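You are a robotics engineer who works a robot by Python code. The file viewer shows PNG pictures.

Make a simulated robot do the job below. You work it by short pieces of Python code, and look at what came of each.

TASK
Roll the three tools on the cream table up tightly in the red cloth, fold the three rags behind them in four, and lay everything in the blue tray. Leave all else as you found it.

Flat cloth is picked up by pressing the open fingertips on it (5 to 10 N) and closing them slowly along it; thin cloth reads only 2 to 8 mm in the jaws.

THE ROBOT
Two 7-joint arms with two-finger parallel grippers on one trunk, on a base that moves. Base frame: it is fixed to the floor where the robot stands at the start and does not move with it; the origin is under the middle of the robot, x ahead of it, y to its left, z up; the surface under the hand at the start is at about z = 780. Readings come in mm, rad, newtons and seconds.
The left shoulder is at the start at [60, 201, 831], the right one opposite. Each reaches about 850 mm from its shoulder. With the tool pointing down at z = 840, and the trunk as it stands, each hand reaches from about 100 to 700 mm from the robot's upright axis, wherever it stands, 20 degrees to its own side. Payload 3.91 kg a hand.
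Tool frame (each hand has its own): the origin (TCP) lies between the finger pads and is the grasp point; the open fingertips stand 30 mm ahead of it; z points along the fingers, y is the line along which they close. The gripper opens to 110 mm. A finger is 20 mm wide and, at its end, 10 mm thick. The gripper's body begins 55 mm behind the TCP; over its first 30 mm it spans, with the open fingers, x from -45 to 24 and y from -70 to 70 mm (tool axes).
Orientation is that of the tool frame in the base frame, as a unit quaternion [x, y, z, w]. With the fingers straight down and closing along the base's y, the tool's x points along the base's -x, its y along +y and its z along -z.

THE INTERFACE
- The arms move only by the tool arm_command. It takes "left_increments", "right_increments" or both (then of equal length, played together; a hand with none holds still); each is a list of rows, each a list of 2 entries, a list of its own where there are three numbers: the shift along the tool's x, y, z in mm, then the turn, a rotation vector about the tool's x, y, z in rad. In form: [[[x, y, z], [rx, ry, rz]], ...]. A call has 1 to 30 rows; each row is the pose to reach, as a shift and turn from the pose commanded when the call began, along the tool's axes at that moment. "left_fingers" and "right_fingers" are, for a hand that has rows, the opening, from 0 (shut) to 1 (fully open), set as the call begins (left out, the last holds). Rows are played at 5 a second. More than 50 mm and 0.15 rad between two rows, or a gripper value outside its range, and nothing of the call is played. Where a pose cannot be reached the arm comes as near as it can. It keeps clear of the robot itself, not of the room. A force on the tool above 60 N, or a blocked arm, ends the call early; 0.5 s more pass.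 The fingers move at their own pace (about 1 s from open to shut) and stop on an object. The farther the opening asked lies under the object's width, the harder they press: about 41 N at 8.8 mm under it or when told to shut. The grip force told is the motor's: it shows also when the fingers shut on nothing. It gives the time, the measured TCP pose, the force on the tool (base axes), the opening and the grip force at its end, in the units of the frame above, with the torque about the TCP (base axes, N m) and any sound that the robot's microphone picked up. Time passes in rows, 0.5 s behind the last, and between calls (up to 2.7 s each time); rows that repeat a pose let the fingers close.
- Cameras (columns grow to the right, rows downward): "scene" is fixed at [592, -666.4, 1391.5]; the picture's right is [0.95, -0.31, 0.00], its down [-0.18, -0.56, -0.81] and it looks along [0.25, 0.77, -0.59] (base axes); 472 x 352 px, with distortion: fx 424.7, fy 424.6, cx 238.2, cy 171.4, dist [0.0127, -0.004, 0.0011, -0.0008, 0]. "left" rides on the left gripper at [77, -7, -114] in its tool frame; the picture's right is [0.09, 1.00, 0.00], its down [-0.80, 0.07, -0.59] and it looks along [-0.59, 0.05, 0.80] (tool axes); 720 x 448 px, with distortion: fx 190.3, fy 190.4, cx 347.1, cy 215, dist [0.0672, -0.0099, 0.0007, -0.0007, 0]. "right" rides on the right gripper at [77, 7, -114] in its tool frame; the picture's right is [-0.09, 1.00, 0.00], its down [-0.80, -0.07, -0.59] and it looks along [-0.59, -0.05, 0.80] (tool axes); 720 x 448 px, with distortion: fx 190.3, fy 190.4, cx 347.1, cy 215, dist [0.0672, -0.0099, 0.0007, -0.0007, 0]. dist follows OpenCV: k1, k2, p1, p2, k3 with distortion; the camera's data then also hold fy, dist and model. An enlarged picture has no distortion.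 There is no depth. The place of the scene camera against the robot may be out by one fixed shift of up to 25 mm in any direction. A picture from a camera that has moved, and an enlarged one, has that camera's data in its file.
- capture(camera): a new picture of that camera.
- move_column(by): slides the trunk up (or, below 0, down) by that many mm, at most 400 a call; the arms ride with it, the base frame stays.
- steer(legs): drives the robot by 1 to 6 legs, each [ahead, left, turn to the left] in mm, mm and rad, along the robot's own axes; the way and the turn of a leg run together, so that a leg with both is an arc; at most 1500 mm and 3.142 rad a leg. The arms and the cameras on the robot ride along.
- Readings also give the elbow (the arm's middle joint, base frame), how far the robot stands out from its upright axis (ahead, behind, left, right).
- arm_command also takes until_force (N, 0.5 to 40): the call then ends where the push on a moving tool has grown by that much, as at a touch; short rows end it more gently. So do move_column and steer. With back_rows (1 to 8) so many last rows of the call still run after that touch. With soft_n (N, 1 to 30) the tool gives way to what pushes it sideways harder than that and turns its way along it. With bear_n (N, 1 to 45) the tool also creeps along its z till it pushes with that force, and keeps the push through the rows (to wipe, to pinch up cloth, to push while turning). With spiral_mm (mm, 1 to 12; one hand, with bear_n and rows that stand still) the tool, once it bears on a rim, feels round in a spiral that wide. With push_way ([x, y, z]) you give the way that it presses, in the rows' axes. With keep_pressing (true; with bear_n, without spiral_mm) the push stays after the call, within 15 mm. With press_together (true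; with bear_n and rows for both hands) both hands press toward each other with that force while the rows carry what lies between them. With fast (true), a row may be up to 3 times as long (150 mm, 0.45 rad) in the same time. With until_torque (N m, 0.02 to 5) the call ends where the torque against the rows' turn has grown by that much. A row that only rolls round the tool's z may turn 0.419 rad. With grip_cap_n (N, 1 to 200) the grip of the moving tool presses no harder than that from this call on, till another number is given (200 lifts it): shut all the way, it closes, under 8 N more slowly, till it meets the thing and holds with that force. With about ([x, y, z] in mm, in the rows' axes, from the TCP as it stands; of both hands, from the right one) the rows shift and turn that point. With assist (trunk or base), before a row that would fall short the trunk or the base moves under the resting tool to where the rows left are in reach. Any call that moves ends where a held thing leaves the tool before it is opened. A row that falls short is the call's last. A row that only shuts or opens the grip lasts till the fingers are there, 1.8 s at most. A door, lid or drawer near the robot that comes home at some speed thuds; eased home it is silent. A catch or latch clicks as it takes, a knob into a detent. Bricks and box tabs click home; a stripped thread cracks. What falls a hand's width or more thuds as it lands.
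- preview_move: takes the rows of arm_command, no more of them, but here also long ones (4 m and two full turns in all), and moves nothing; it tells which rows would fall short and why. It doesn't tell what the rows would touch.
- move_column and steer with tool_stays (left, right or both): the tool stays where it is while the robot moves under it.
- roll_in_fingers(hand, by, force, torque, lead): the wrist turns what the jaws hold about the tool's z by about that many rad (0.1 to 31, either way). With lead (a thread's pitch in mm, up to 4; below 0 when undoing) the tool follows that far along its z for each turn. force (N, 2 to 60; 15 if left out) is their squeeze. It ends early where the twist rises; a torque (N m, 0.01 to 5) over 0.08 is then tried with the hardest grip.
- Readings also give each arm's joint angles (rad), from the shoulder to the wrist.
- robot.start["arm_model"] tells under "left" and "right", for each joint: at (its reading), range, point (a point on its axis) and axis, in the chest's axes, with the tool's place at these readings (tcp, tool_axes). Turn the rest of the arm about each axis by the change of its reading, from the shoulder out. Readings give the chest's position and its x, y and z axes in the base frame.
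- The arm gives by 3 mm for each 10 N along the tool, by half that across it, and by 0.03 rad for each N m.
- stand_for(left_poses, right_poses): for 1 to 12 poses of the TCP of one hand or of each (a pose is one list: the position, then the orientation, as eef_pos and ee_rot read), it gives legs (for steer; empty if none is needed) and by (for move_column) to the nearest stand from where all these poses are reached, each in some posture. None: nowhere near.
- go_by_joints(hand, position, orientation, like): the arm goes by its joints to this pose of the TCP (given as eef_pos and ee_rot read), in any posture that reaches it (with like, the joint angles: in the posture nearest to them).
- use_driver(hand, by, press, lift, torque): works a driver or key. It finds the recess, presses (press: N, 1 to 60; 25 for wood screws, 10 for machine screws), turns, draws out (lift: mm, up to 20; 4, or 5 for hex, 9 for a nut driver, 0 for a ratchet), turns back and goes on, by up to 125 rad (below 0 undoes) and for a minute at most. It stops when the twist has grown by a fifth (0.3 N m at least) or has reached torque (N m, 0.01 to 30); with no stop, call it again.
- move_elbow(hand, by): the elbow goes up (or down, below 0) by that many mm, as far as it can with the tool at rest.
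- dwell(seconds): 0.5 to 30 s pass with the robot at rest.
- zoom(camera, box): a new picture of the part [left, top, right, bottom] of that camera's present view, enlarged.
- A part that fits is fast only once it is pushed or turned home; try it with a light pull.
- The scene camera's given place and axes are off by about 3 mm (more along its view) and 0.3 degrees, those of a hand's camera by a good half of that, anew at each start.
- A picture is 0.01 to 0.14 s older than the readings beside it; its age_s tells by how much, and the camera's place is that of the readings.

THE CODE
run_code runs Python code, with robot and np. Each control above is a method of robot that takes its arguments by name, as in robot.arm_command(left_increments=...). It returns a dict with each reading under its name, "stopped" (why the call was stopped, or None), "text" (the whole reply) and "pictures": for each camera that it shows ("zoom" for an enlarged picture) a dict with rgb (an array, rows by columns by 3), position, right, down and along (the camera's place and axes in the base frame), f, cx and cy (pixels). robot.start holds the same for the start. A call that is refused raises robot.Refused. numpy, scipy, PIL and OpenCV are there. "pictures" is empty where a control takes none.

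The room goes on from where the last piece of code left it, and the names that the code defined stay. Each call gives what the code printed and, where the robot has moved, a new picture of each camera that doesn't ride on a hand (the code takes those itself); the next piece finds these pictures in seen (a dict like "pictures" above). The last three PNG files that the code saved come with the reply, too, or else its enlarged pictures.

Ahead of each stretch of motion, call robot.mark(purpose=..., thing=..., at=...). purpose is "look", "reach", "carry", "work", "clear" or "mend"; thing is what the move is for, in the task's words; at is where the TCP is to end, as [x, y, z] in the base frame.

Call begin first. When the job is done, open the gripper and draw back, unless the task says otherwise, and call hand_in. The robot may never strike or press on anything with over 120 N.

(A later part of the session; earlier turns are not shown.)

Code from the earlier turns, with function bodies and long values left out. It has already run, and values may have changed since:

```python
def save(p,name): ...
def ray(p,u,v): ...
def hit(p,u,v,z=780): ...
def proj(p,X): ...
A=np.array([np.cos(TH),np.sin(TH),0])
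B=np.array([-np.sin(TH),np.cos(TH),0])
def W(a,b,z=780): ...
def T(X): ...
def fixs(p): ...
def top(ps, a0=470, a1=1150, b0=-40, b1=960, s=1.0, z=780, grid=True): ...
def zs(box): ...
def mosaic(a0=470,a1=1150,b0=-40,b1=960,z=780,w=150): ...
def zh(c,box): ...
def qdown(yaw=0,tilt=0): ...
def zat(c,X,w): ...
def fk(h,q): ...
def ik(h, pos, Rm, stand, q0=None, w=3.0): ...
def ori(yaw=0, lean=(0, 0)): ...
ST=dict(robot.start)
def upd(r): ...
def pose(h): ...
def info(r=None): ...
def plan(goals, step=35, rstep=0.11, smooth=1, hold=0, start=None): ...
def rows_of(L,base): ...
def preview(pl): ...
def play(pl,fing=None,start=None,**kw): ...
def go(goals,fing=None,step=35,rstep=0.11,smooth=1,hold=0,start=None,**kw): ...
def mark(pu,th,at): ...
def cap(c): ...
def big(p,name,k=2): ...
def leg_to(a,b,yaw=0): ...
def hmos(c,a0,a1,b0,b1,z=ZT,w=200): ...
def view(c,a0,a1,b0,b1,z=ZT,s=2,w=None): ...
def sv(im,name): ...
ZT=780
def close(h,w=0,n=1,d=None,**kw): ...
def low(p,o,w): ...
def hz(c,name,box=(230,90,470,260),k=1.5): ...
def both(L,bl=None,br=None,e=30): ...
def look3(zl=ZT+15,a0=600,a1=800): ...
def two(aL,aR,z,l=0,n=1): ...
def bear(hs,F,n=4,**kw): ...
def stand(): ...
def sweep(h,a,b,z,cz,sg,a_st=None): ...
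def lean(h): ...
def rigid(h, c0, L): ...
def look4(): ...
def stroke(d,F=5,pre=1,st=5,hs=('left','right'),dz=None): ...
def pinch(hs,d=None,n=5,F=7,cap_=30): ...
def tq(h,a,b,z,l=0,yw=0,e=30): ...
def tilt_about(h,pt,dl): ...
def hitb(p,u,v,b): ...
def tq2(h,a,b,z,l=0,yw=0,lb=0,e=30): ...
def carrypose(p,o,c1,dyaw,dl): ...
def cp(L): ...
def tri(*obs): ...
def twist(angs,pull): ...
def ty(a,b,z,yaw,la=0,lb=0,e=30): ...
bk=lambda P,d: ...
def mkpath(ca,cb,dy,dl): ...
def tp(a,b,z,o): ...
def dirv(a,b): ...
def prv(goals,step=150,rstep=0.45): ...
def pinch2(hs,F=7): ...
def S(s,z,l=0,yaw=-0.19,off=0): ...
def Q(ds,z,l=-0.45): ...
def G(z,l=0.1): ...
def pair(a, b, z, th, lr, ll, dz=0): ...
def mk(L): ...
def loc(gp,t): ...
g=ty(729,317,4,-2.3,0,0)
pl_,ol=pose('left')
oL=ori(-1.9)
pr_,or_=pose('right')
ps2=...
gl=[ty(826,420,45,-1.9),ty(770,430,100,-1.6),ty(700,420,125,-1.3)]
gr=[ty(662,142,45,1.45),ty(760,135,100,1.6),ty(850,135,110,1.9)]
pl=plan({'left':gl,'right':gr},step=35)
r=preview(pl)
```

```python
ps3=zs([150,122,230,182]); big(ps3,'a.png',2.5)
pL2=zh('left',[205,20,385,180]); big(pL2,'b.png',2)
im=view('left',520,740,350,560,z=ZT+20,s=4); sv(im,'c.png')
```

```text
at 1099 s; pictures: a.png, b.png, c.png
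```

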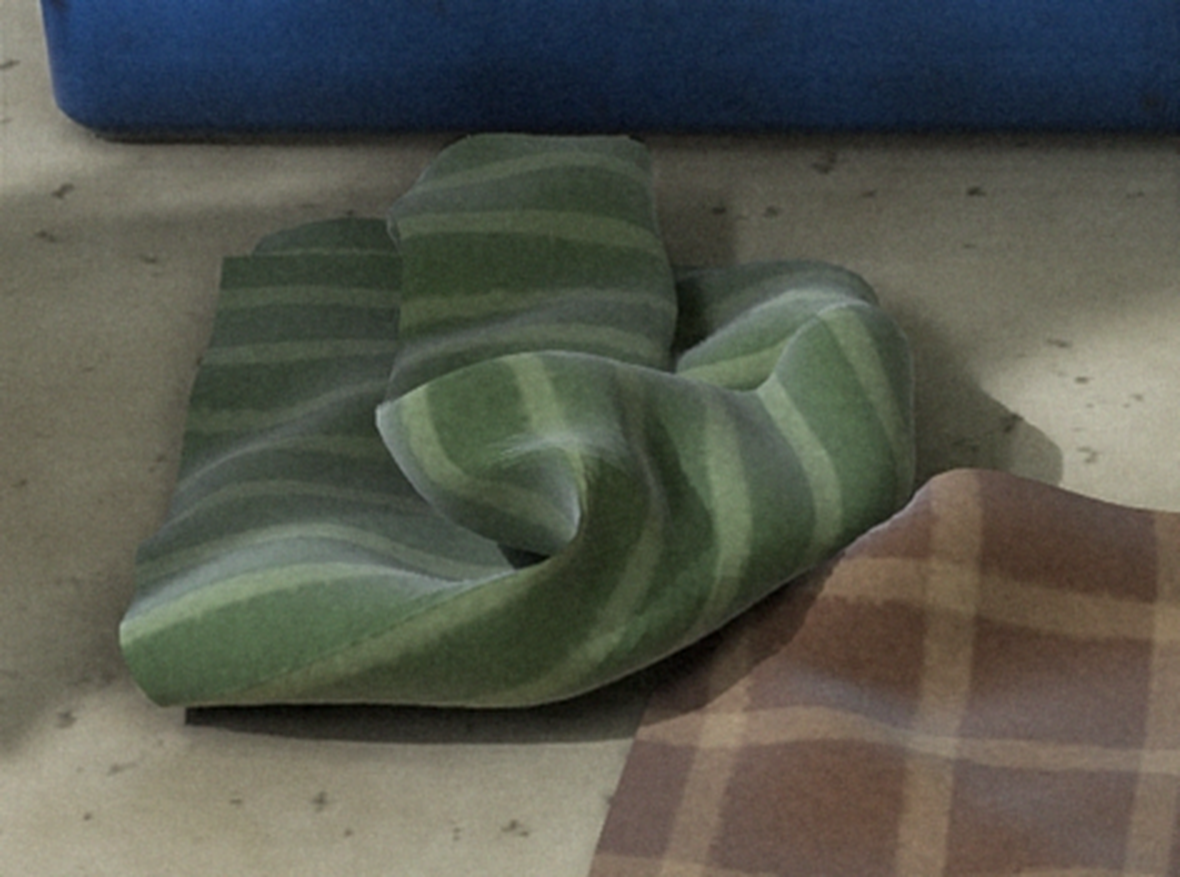

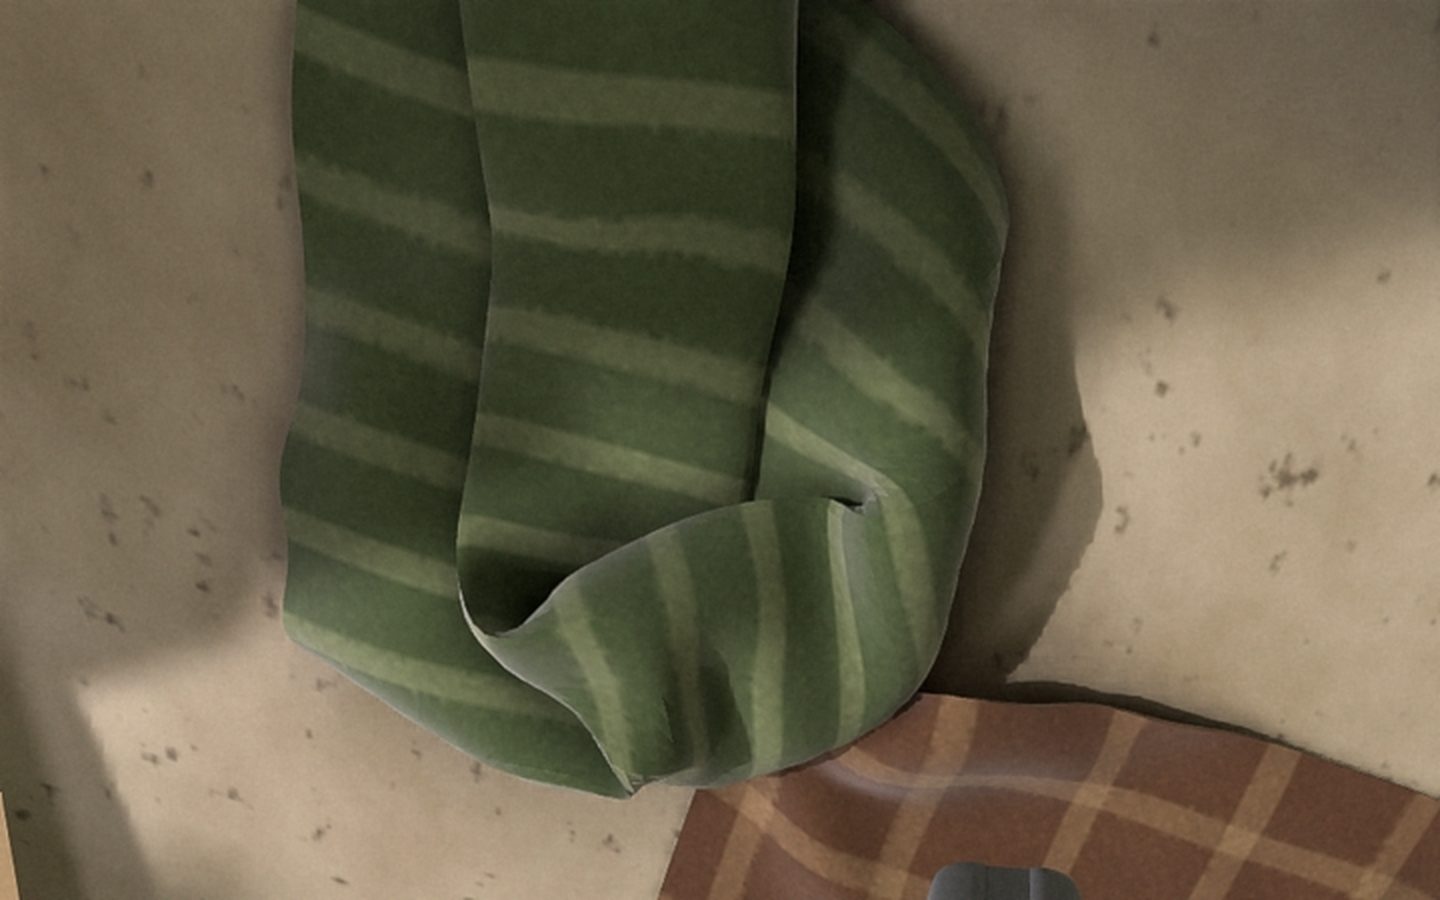

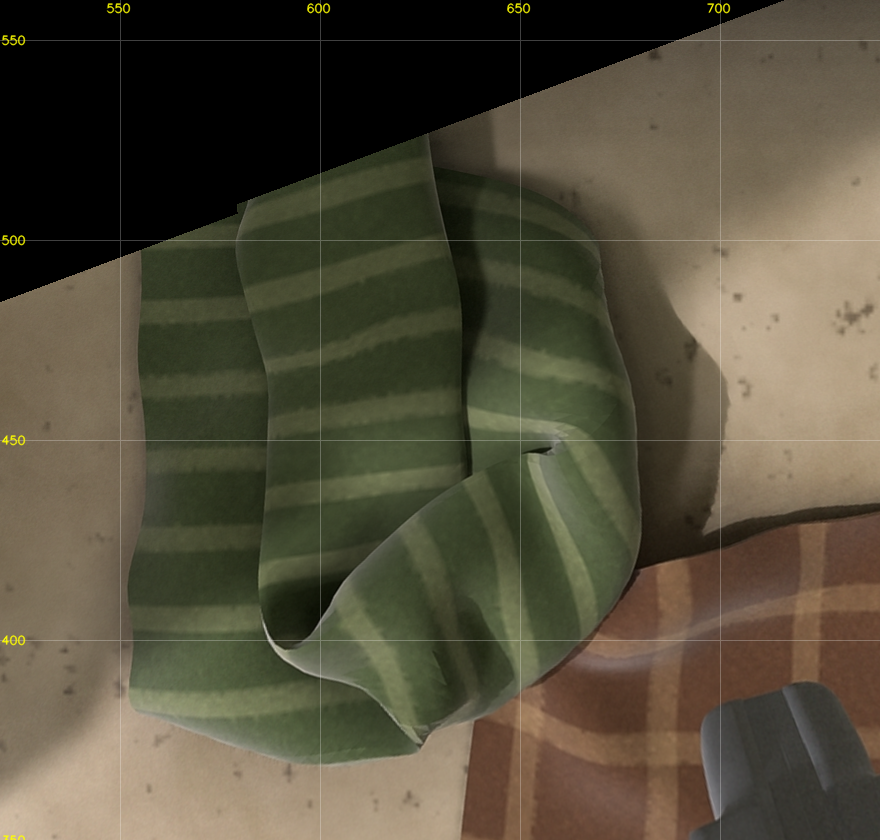

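```python
g=ty(568,432,11,-1.57,0.06,0)
gl=[ty(610,430,100,-1.5,0.03,0),ty(564,432,55,-1.57,0.06,0),g+(3,)]
pl=plan({'left':gl},step=28)
r=preview(pl)
if 'every row' in r['text']:
    mark('mend','green rag',g[0]); play(pl)
    bear(['left'],5,n=3); info()
    ps3=zs([150,122,230,182]); big(ps3,'a.png',2.5)
    pL2=zh('left',[250,100,450,230]); big(pL2,'b.png',2)
```

```text
preview: every row is in reach
["left joints allow a turn about the tool's z of: [2.618, -5.934]", 'stops so far: 1']
t=1102.8 stop=None
 left: [566.8 432.2 820.1] z[ 0.06  0.   -1.  ] x[-0.  1.  0.] F[-0.2  0.5  0.9] w=0.0 g=6.7 q=[ 0.27  0.57  0.32  2.37 -1.3   0.53 -0.47]
 right: [849.6 134.9 917. ] z[-0. -0. -1.] x[ 0.33 -0.95  0.  ] F[0.1 0.3 0.5] w=0.0 g=3.5 q=[-0.04  0.85  0.24  1.32 -0.58  1.14 -1.29]
at 1103 s; pictures: scene, a.png, b.png
```

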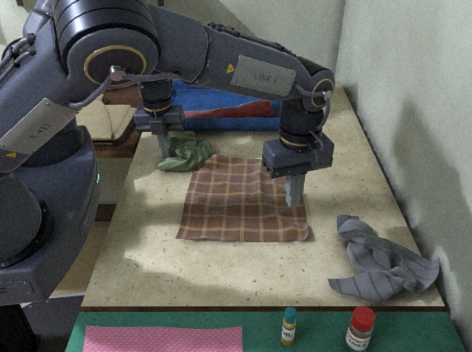

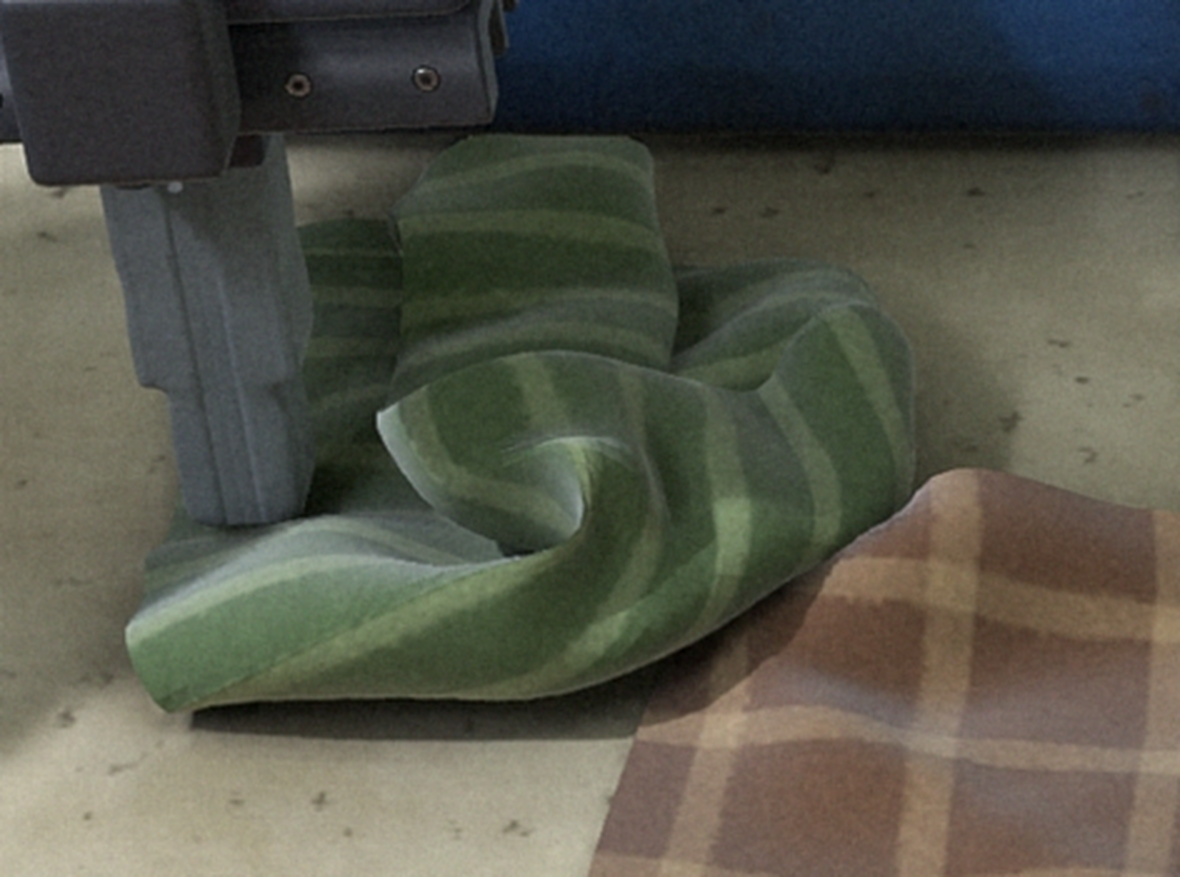

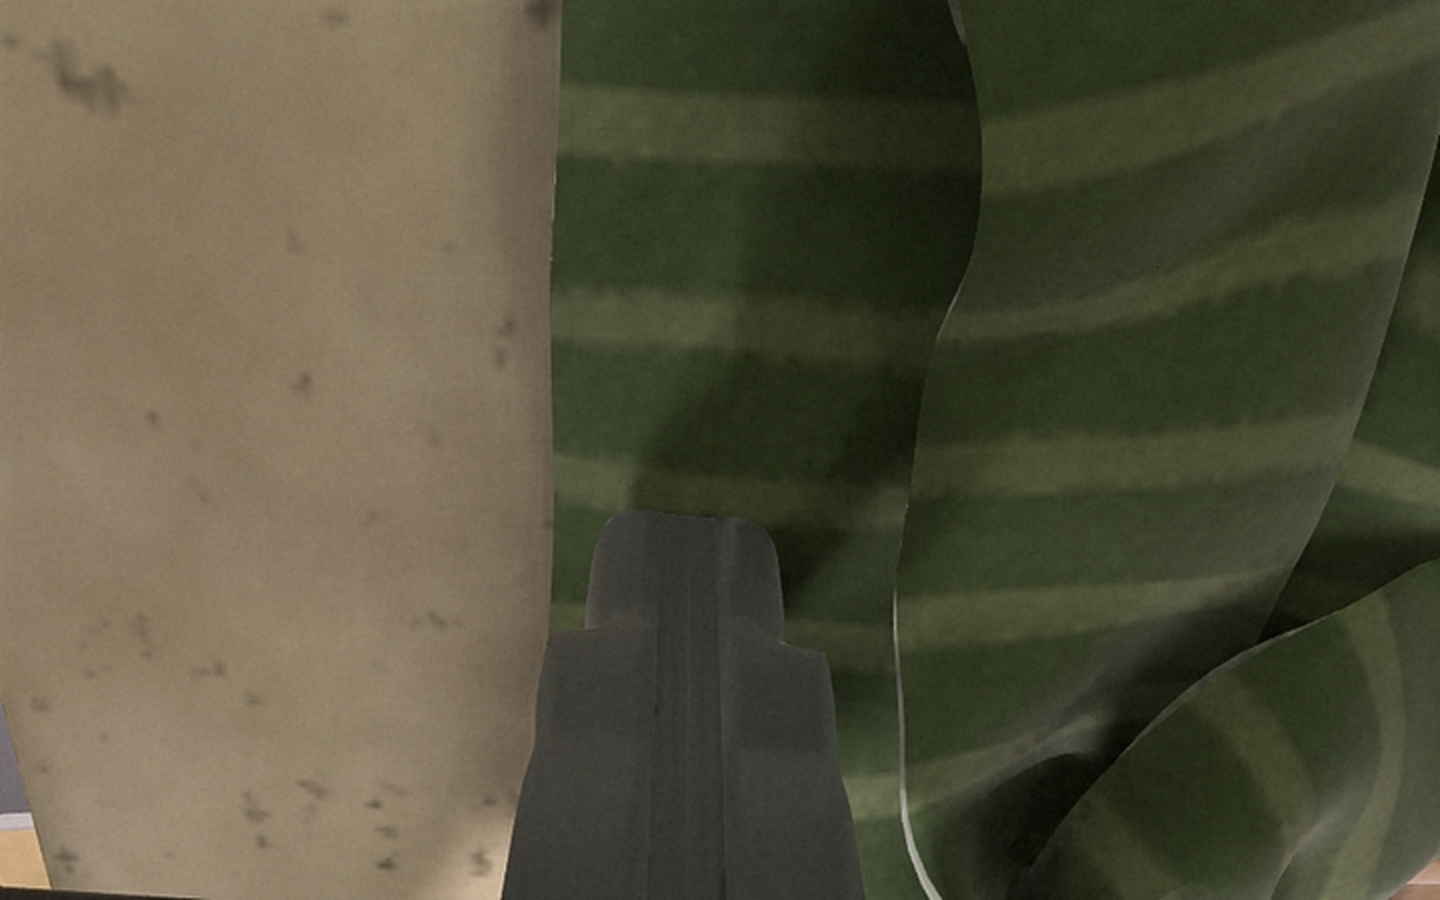

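```python
go({'left':[ty(568,432,4.5,-1.57,0.06,0)+(2,)]},smooth=0)
bear(['left'],6,n=3); info()
def spread(h,w0,w1,d,F=None,extra=2,dz=0):
    # open from w0 to w1, moving the hand along d so that the trailing finger stays
    p,o=pose(h); s=(w1-w0)/2; n=max(1,int(round((w1-w0)/22)))
    L=[(p+d*s*min(1,(k+1)/n)+np.array([0,0,dz*min(1,(k+1)/n)]),o) for k in range(n+extra)]
    kw={'bear_n':F} if F else {}
    return play({h:L},fing={h:w1},**kw)
mark('mend','green rag',ty(623,432,8,-1.57,0.06,0)[0])
spread('left',0,110,A,F=6,dz=3); info()
ps3=zs([150,122,230,182]); big(ps3,'a.png',2.5)
pL2=zh('left',[220,40,500,230]); big(pL2,'b.png',2)
```

```text
["left joints allow a turn about the tool's z of: [2.618, -5.934]", 'stops so far: 1']
t=1104.5 stop=None
 left: [565.4 431.6 814.2] z[ 0.06  0.   -1.  ] x[-0.  1.  0.] F[0.3 0.7 4.6] w=0.0 g=7.0 q=[ 0.26  0.59  0.3   2.37 -1.35  0.52 -0.42]
 right: [849.5 134.9 917. ] z[-0. -0. -1.] x[ 0.33 -0.95  0.  ] F[0.3 0.2 0.5] w=0.0 g=3.7 q=[-0.04  0.85  0.24  1.32 -0.58  1.14 -1.29]
["left joints allow a turn about the tool's z of: [2.443, -5.76]", 'stops so far: 1']
t=1106.4 stop=None
 left: [620.8 431.9 814.7] z[ 0.06 -0.   -1.  ] x[ 0.  1. -0.] F[-0.1  0.5  1.1] w=109.6 g=0.0 q=[ 0.28  0.66  0.35  2.19 -1.19  0.6  -0.61]
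 right: [849.6 134.9 917.1] z[-0. -0. -1.] x[ 0.33 -0.95  0.  ] F[0.2 0.1 0.6] w=0.0 g=4.2 q=[-0.04  0.85  0.24  1.32 -0.58  1.14 -1.29]
at 1106 s; pictures: scene, a.png, b.png
```

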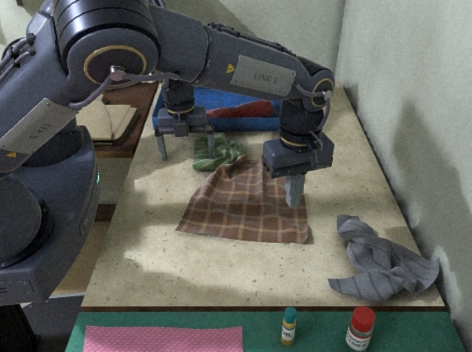

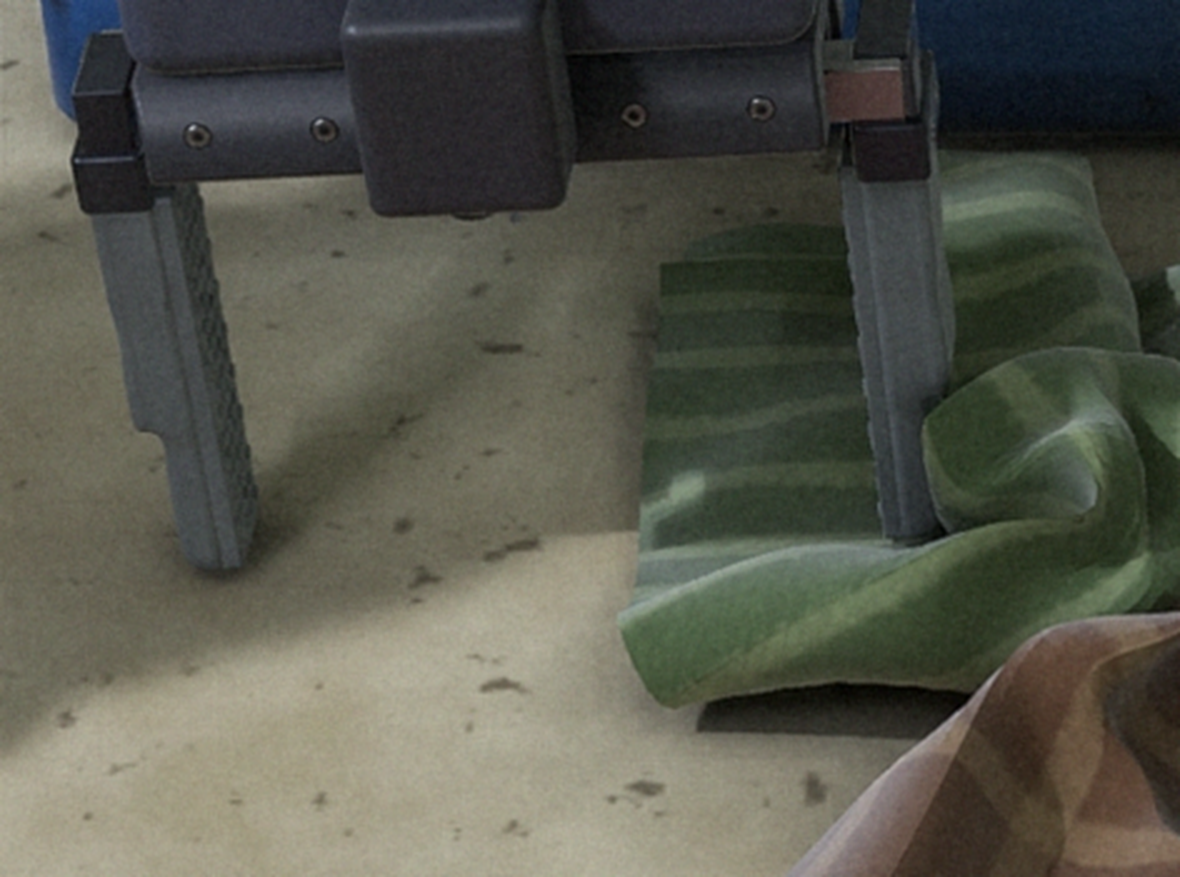

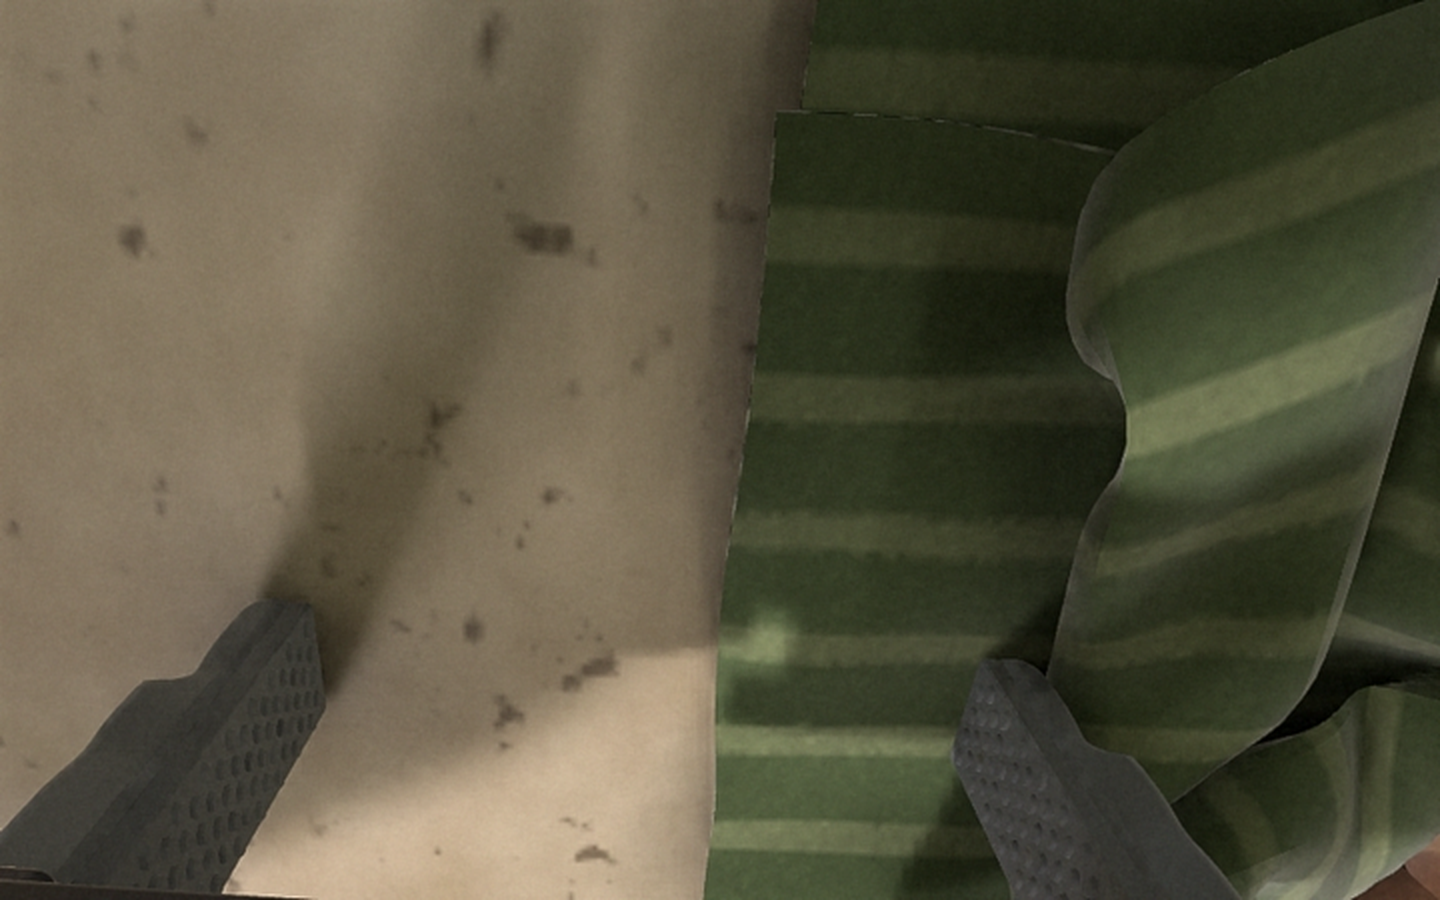

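```python
mark('mend','green rag',ty(626,432,10,-1.57,0.1,0)[0])
L=[ty(621+ (677-621)*k/5,432,[12,16,18,18,17][k-1],-1.57,0.06+0.1*k/5,0) for k in range(1,6)]
play({'left':L+[L[-1],ty(677,432,10,-1.57,0.16,0),ty(677,432,6,-1.57,0.16,0)]},fing={'left':10})
bear(['left'],7,n=3); info()
z0=T(pose('left')[0]+30*pose('left')[1].apply([0,0,1]))[2]-ZT; print(z0)
zp=z0-15*0.16-1.0
def stepspread(w0,w1,th0,th1,c0):
    n=max(2,int(round((w1-w0)/20))); L=[]
    for k in range(1,n+1):
        w=w0+(w1-w0)*k/n; th=th0+(th1-th0)*k/n
        L.append(ty(c0-(w-w0)/2,432,zp+(w/2+10)*th,-1.57,th,0))
    play({'left':L+[L[-1]]},fing={'left':w1}); info()
stepspread(10,50,0.16,0.13,677)
ps3=zs([160,122,250,190]); big(ps3,'a.png',2.5)
```

```text
["left joints allow a turn about the tool's z of: [2.443, -5.76]", 'stops so far: 1']
t=1109.8 stop=None
 left: [672.5 431.9 813.5] z[ 0.16 -0.   -0.99] x[-0.  1. -0.] F[-0.5  0.5  2.9] w=21.4 g=0.2 q=[ 0.24  0.71  0.32  2.08 -1.25  0.56 -0.58]
 right: [849.7 135.  916.9] z[-0. -0. -1.] x[ 0.33 -0.95  0.  ] F[0.1 0.3 0.8] w=0.0 g=3.8 q=[-0.04  0.85  0.24  1.32 -0.58  1.14 -1.29]
3.9078299997898966
["left joints allow a turn about the tool's z of: [2.443, -5.76]", 'stops so far: 1']
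t=1110.7 stop=None
 left: [652.6 431.9 814.2] z[ 0.12 -0.   -0.99] x[-0.  1. -0.] F[0.6 0.4 1.3] w=50.4 g=0.2 q=[ 0.25  0.69  0.32  2.12 -1.22  0.57 -0.6 ]
 right: [849.6 134.9 917.1] z[-0. -0. -1.] x[ 0.33 -0.95  0.  ] F[0.1 0.3 0.8] w=0.0 g=3.4 q=[-0.04  0.85  0.24  1.32 -0.58  1.14 -1.29]
at 1111 s; pictures: scene, a.png
```

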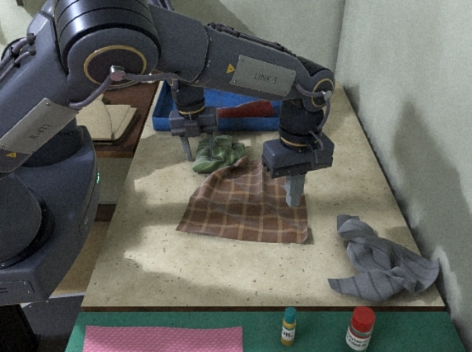

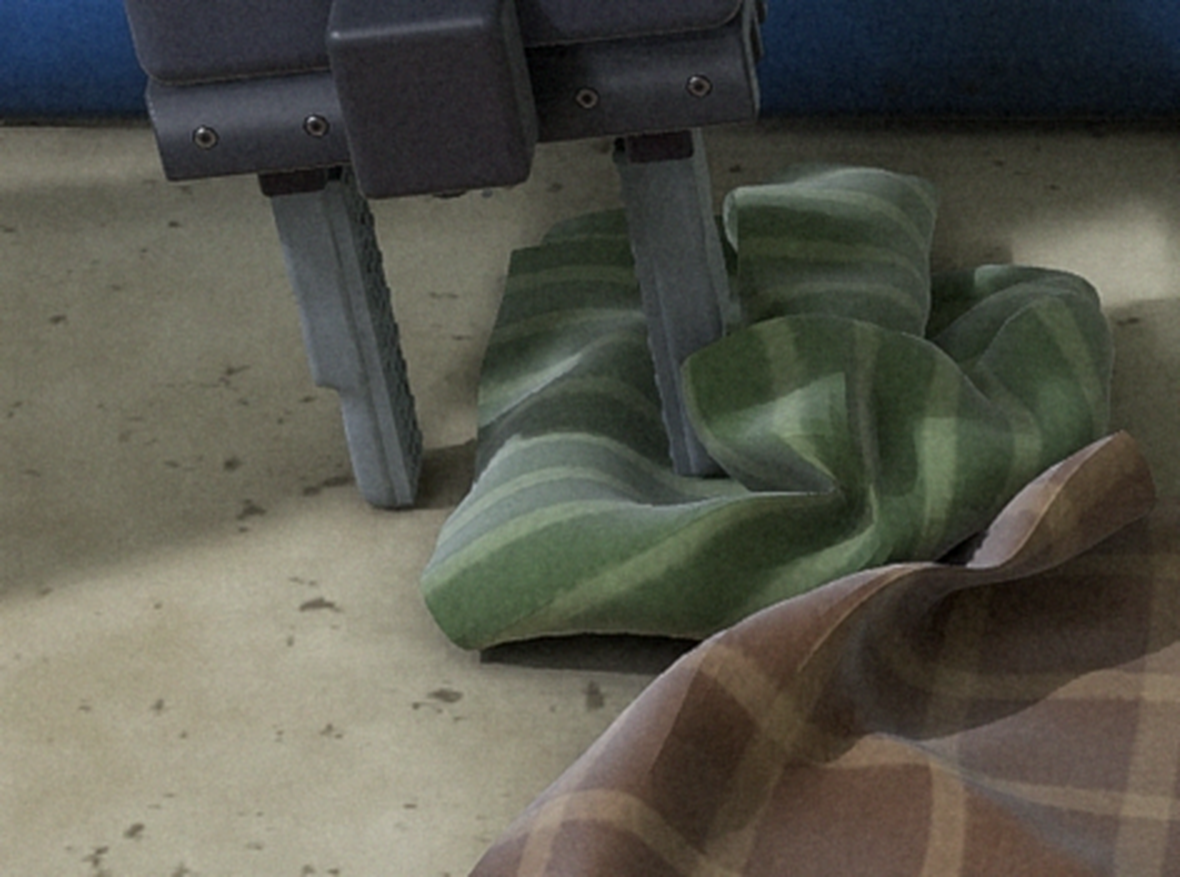

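```python
mark('mend','green rag',ty(655,478,5,-1.57,0,-0.3)[0])
go({'left':[ty(650,436,75,-1.57,0.05,-0.05)],'right':[ty(800,200,120,1.75)]},step=25)
gl=[ty(652,490,70,-1.57,0,-0.3)+(6,)]
gr=[ty(705,345,115,1.57,0,0.25)]
go({'left':gl,'right':gr},fing={'left':0,'right':36},step=30); info()
pL2=zh('left',[240,60,480,235]); big(pL2,'b.png',2)
pr2=zh('right',[260,110,440,235]); big(pr2,'a.png',2)
im=view('left',600,800,360,560,z=ZT+15,s=4); sv(im,'c.png')
```

```text
["left joints allow a turn about the tool's z of: [2.269, -5.585]", "right joints allow a turn about the tool's z of: [5.061, -2.269]", 'stops so far: 1']
["left joints allow a turn about the tool's z of: [1.92, -5.76]", "right joints allow a turn about the tool's z of: [4.538, -2.793]", 'stops so far: 1']
t=1115.1 stop=None
 left: [652.1 498.8 878.5] z[-0.   -0.3  -0.95] x[-0.    0.95 -0.3 ] F[-0.1  0.6  0.7] w=0.0 g=31.6 q=[ 0.76  0.57  0.67  1.91 -0.54  0.86 -1.48]
 right: [705.7 337.5 923.9] z[ 0.    0.25 -0.97] x[-0.   -0.97 -0.25] F[-0.1 -0.   0.8] w=35.9 g=0.2 q=[-0.39  0.83  0.28  1.61 -0.43  0.8  -0.56]
at 1115 s; pictures: scene, b.png, a.png, c.png
```

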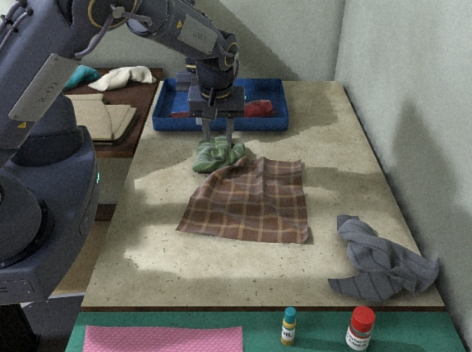

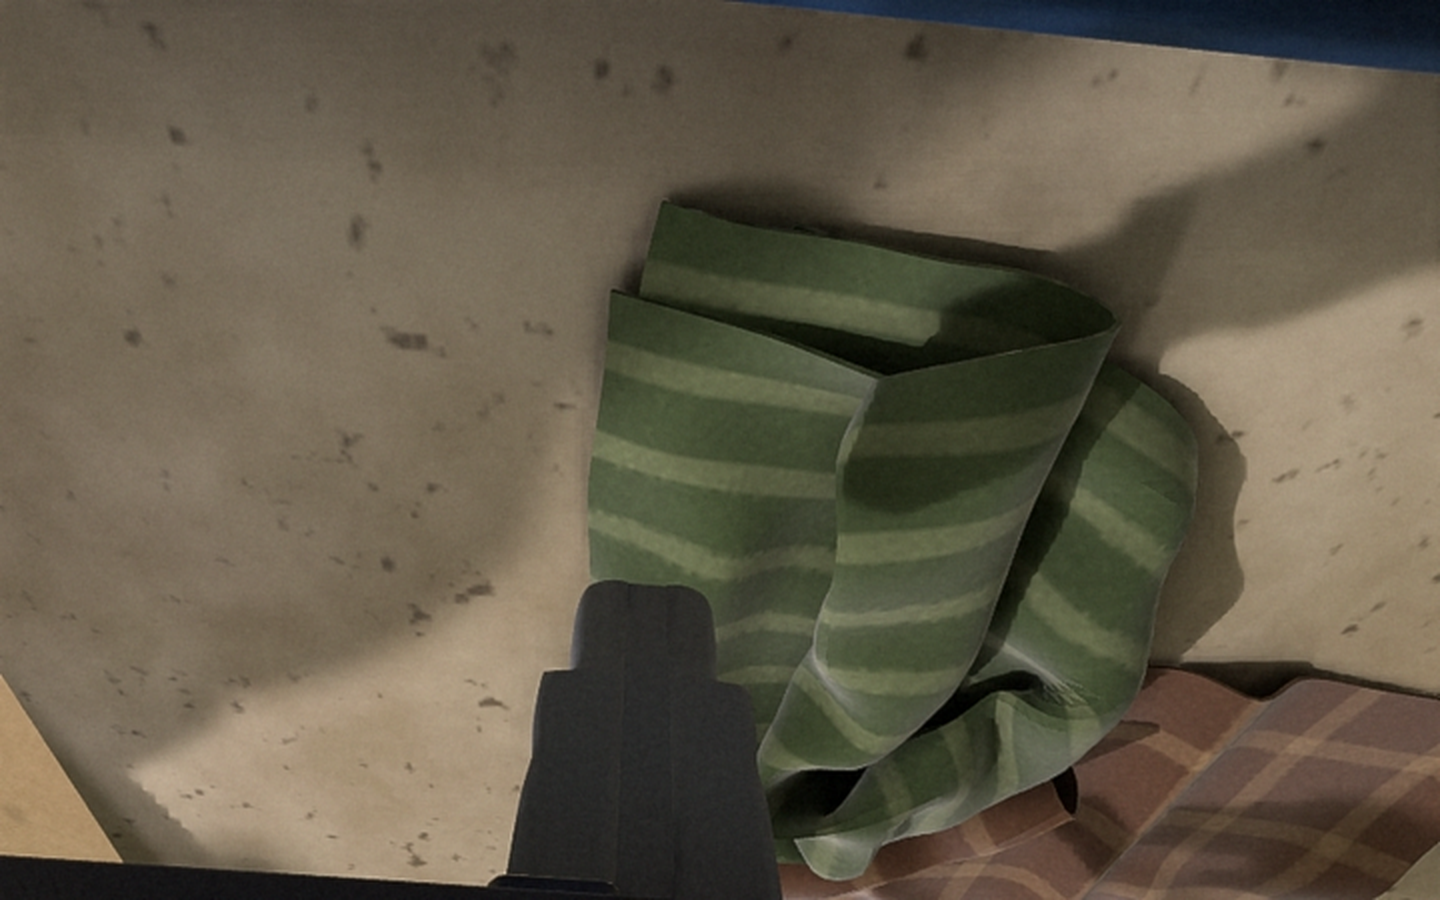

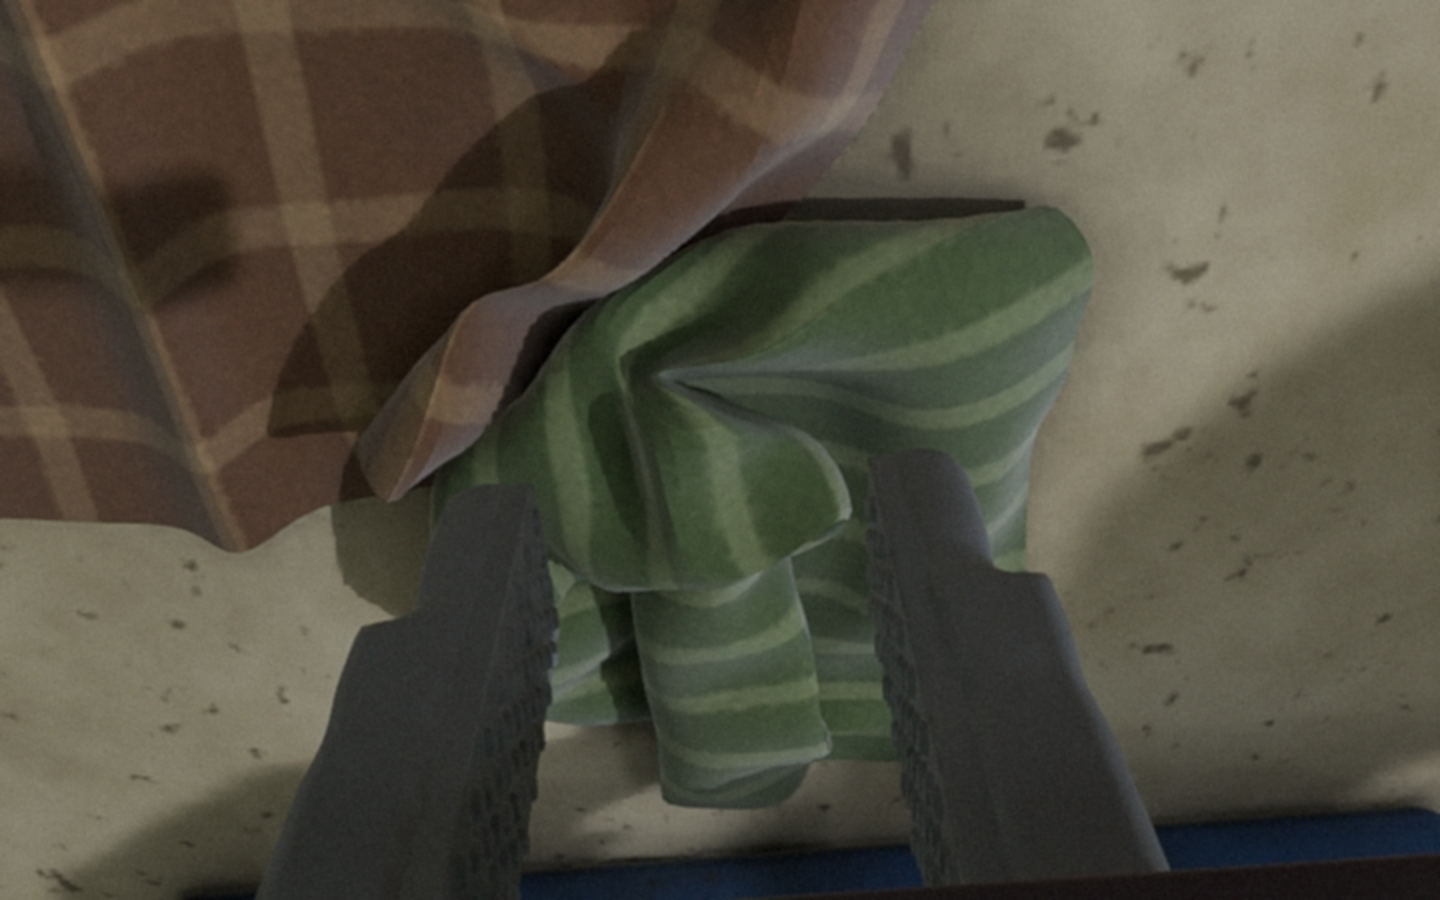

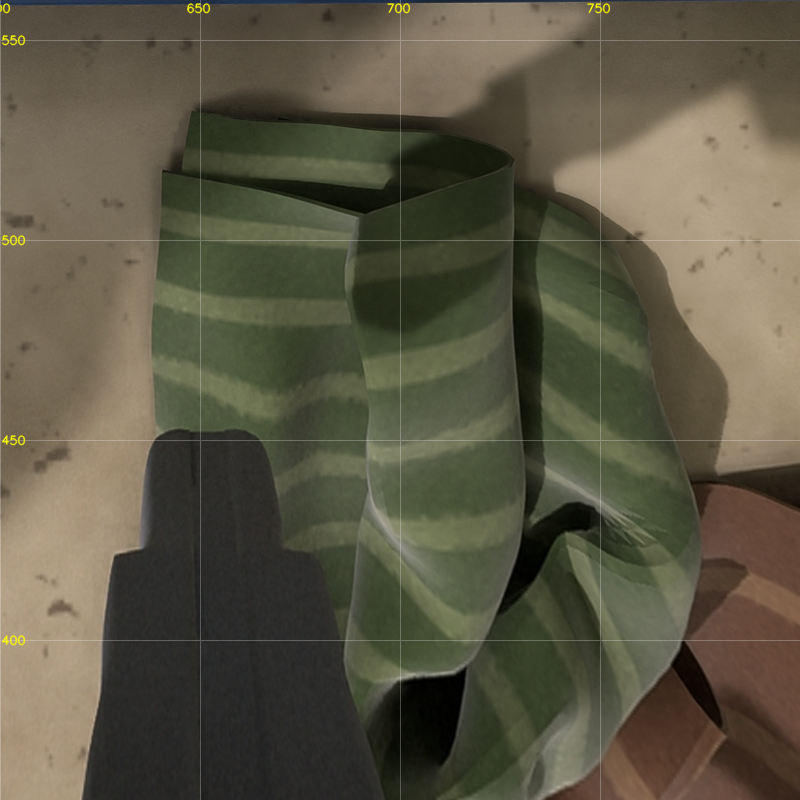

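```python
gl=[ty(654,484,40,-1.57,0,-0.3),ty(654,480,9,-1.57,0,-0.3)]
gr=[ty(664,400,75,1.57,0,0.3),ty(664,414,17,1.57,0,0.3)]
pl=plan({'left':gl,'right':gr},step=20)
r=preview(pl)
if 'every row' in r['text']:
    mark('mend','green rag',gl[-1][0]); play(pl,fing={'right':0},grip_cap_n=10)
    bear(['left'],9,n=4); info()
    if ST['left_wrist_force'][2]>5:
        p,o=pose('left'); p=p+np.array([0,0,-2.5])
        gl=[(p-45*A+5*B,o,4),(p-100*A+12*B,o,5)]
        gr=[ty(668,414,17,1.57,0,0.3),ty(678,412,17,1.57,0,0.3)]
        go({'left':gl,'right':gr}); info()
    pL2=zh('left',[240,60,560,235]); big(pL2,'b.png',2)
    pr2=zh('right',[260,110,520,235]); big(pr2,'a.png',2)
    ps3=zs([140,122,250,200]); big(ps3,'c.png',2.5)
```

```text
preview: every row is in reach
["left joints allow a turn about the tool's z of: [1.92, -5.934]", "right joints allow a turn about the tool's z of: [4.538, -2.967]", 'stops so far: 1']
t=1118.4 stop=None
 left: [653.9 487.6 814.5] z[-0.   -0.29 -0.96] x[ 0.    0.96 -0.29] F[-0.6  1.8  8.3] w=0.0 g=31.6 q=[ 0.69  0.72  0.54  1.93 -0.67  0.7  -1.4 ]
 right: [663.9 405.  825.9] z[-0.    0.29 -0.96] x[-0.   -0.96 -0.29] F[-0.1 -0.   0.9] w=0.0 g=0.1 q=[-0.53  1.09  0.2   1.6  -0.49  0.52 -0.4 ]
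["left joints allow a turn about the tool's z of: [1.92, -6.109]", "right joints allow a turn about the tool's z of: [4.538, -2.967]", 'stops so far: 1']
t=1121.0 stop=None
 left: [556.1 498.8 814.2] z[ 0.01 -0.29 -0.96] x[ 0.    0.96 -0.29] F[ 3.2 -0.  15.7] w=0.0 g=32.0 q=[ 0.89  0.55  0.53  2.23 -0.69  0.53 -1.49]
 right: [677.6 402.9 826. ] z[ 0.    0.3  -0.95] x[-0.   -0.95 -0.3 ] F[-0.7  0.2  1.1] w=0.0 g=0.1 q=[-0.5   1.09  0.2   1.57 -0.49  0.53 -0.43]
at 1121 s; pictures: scene, b.png, a.png, c.png
```

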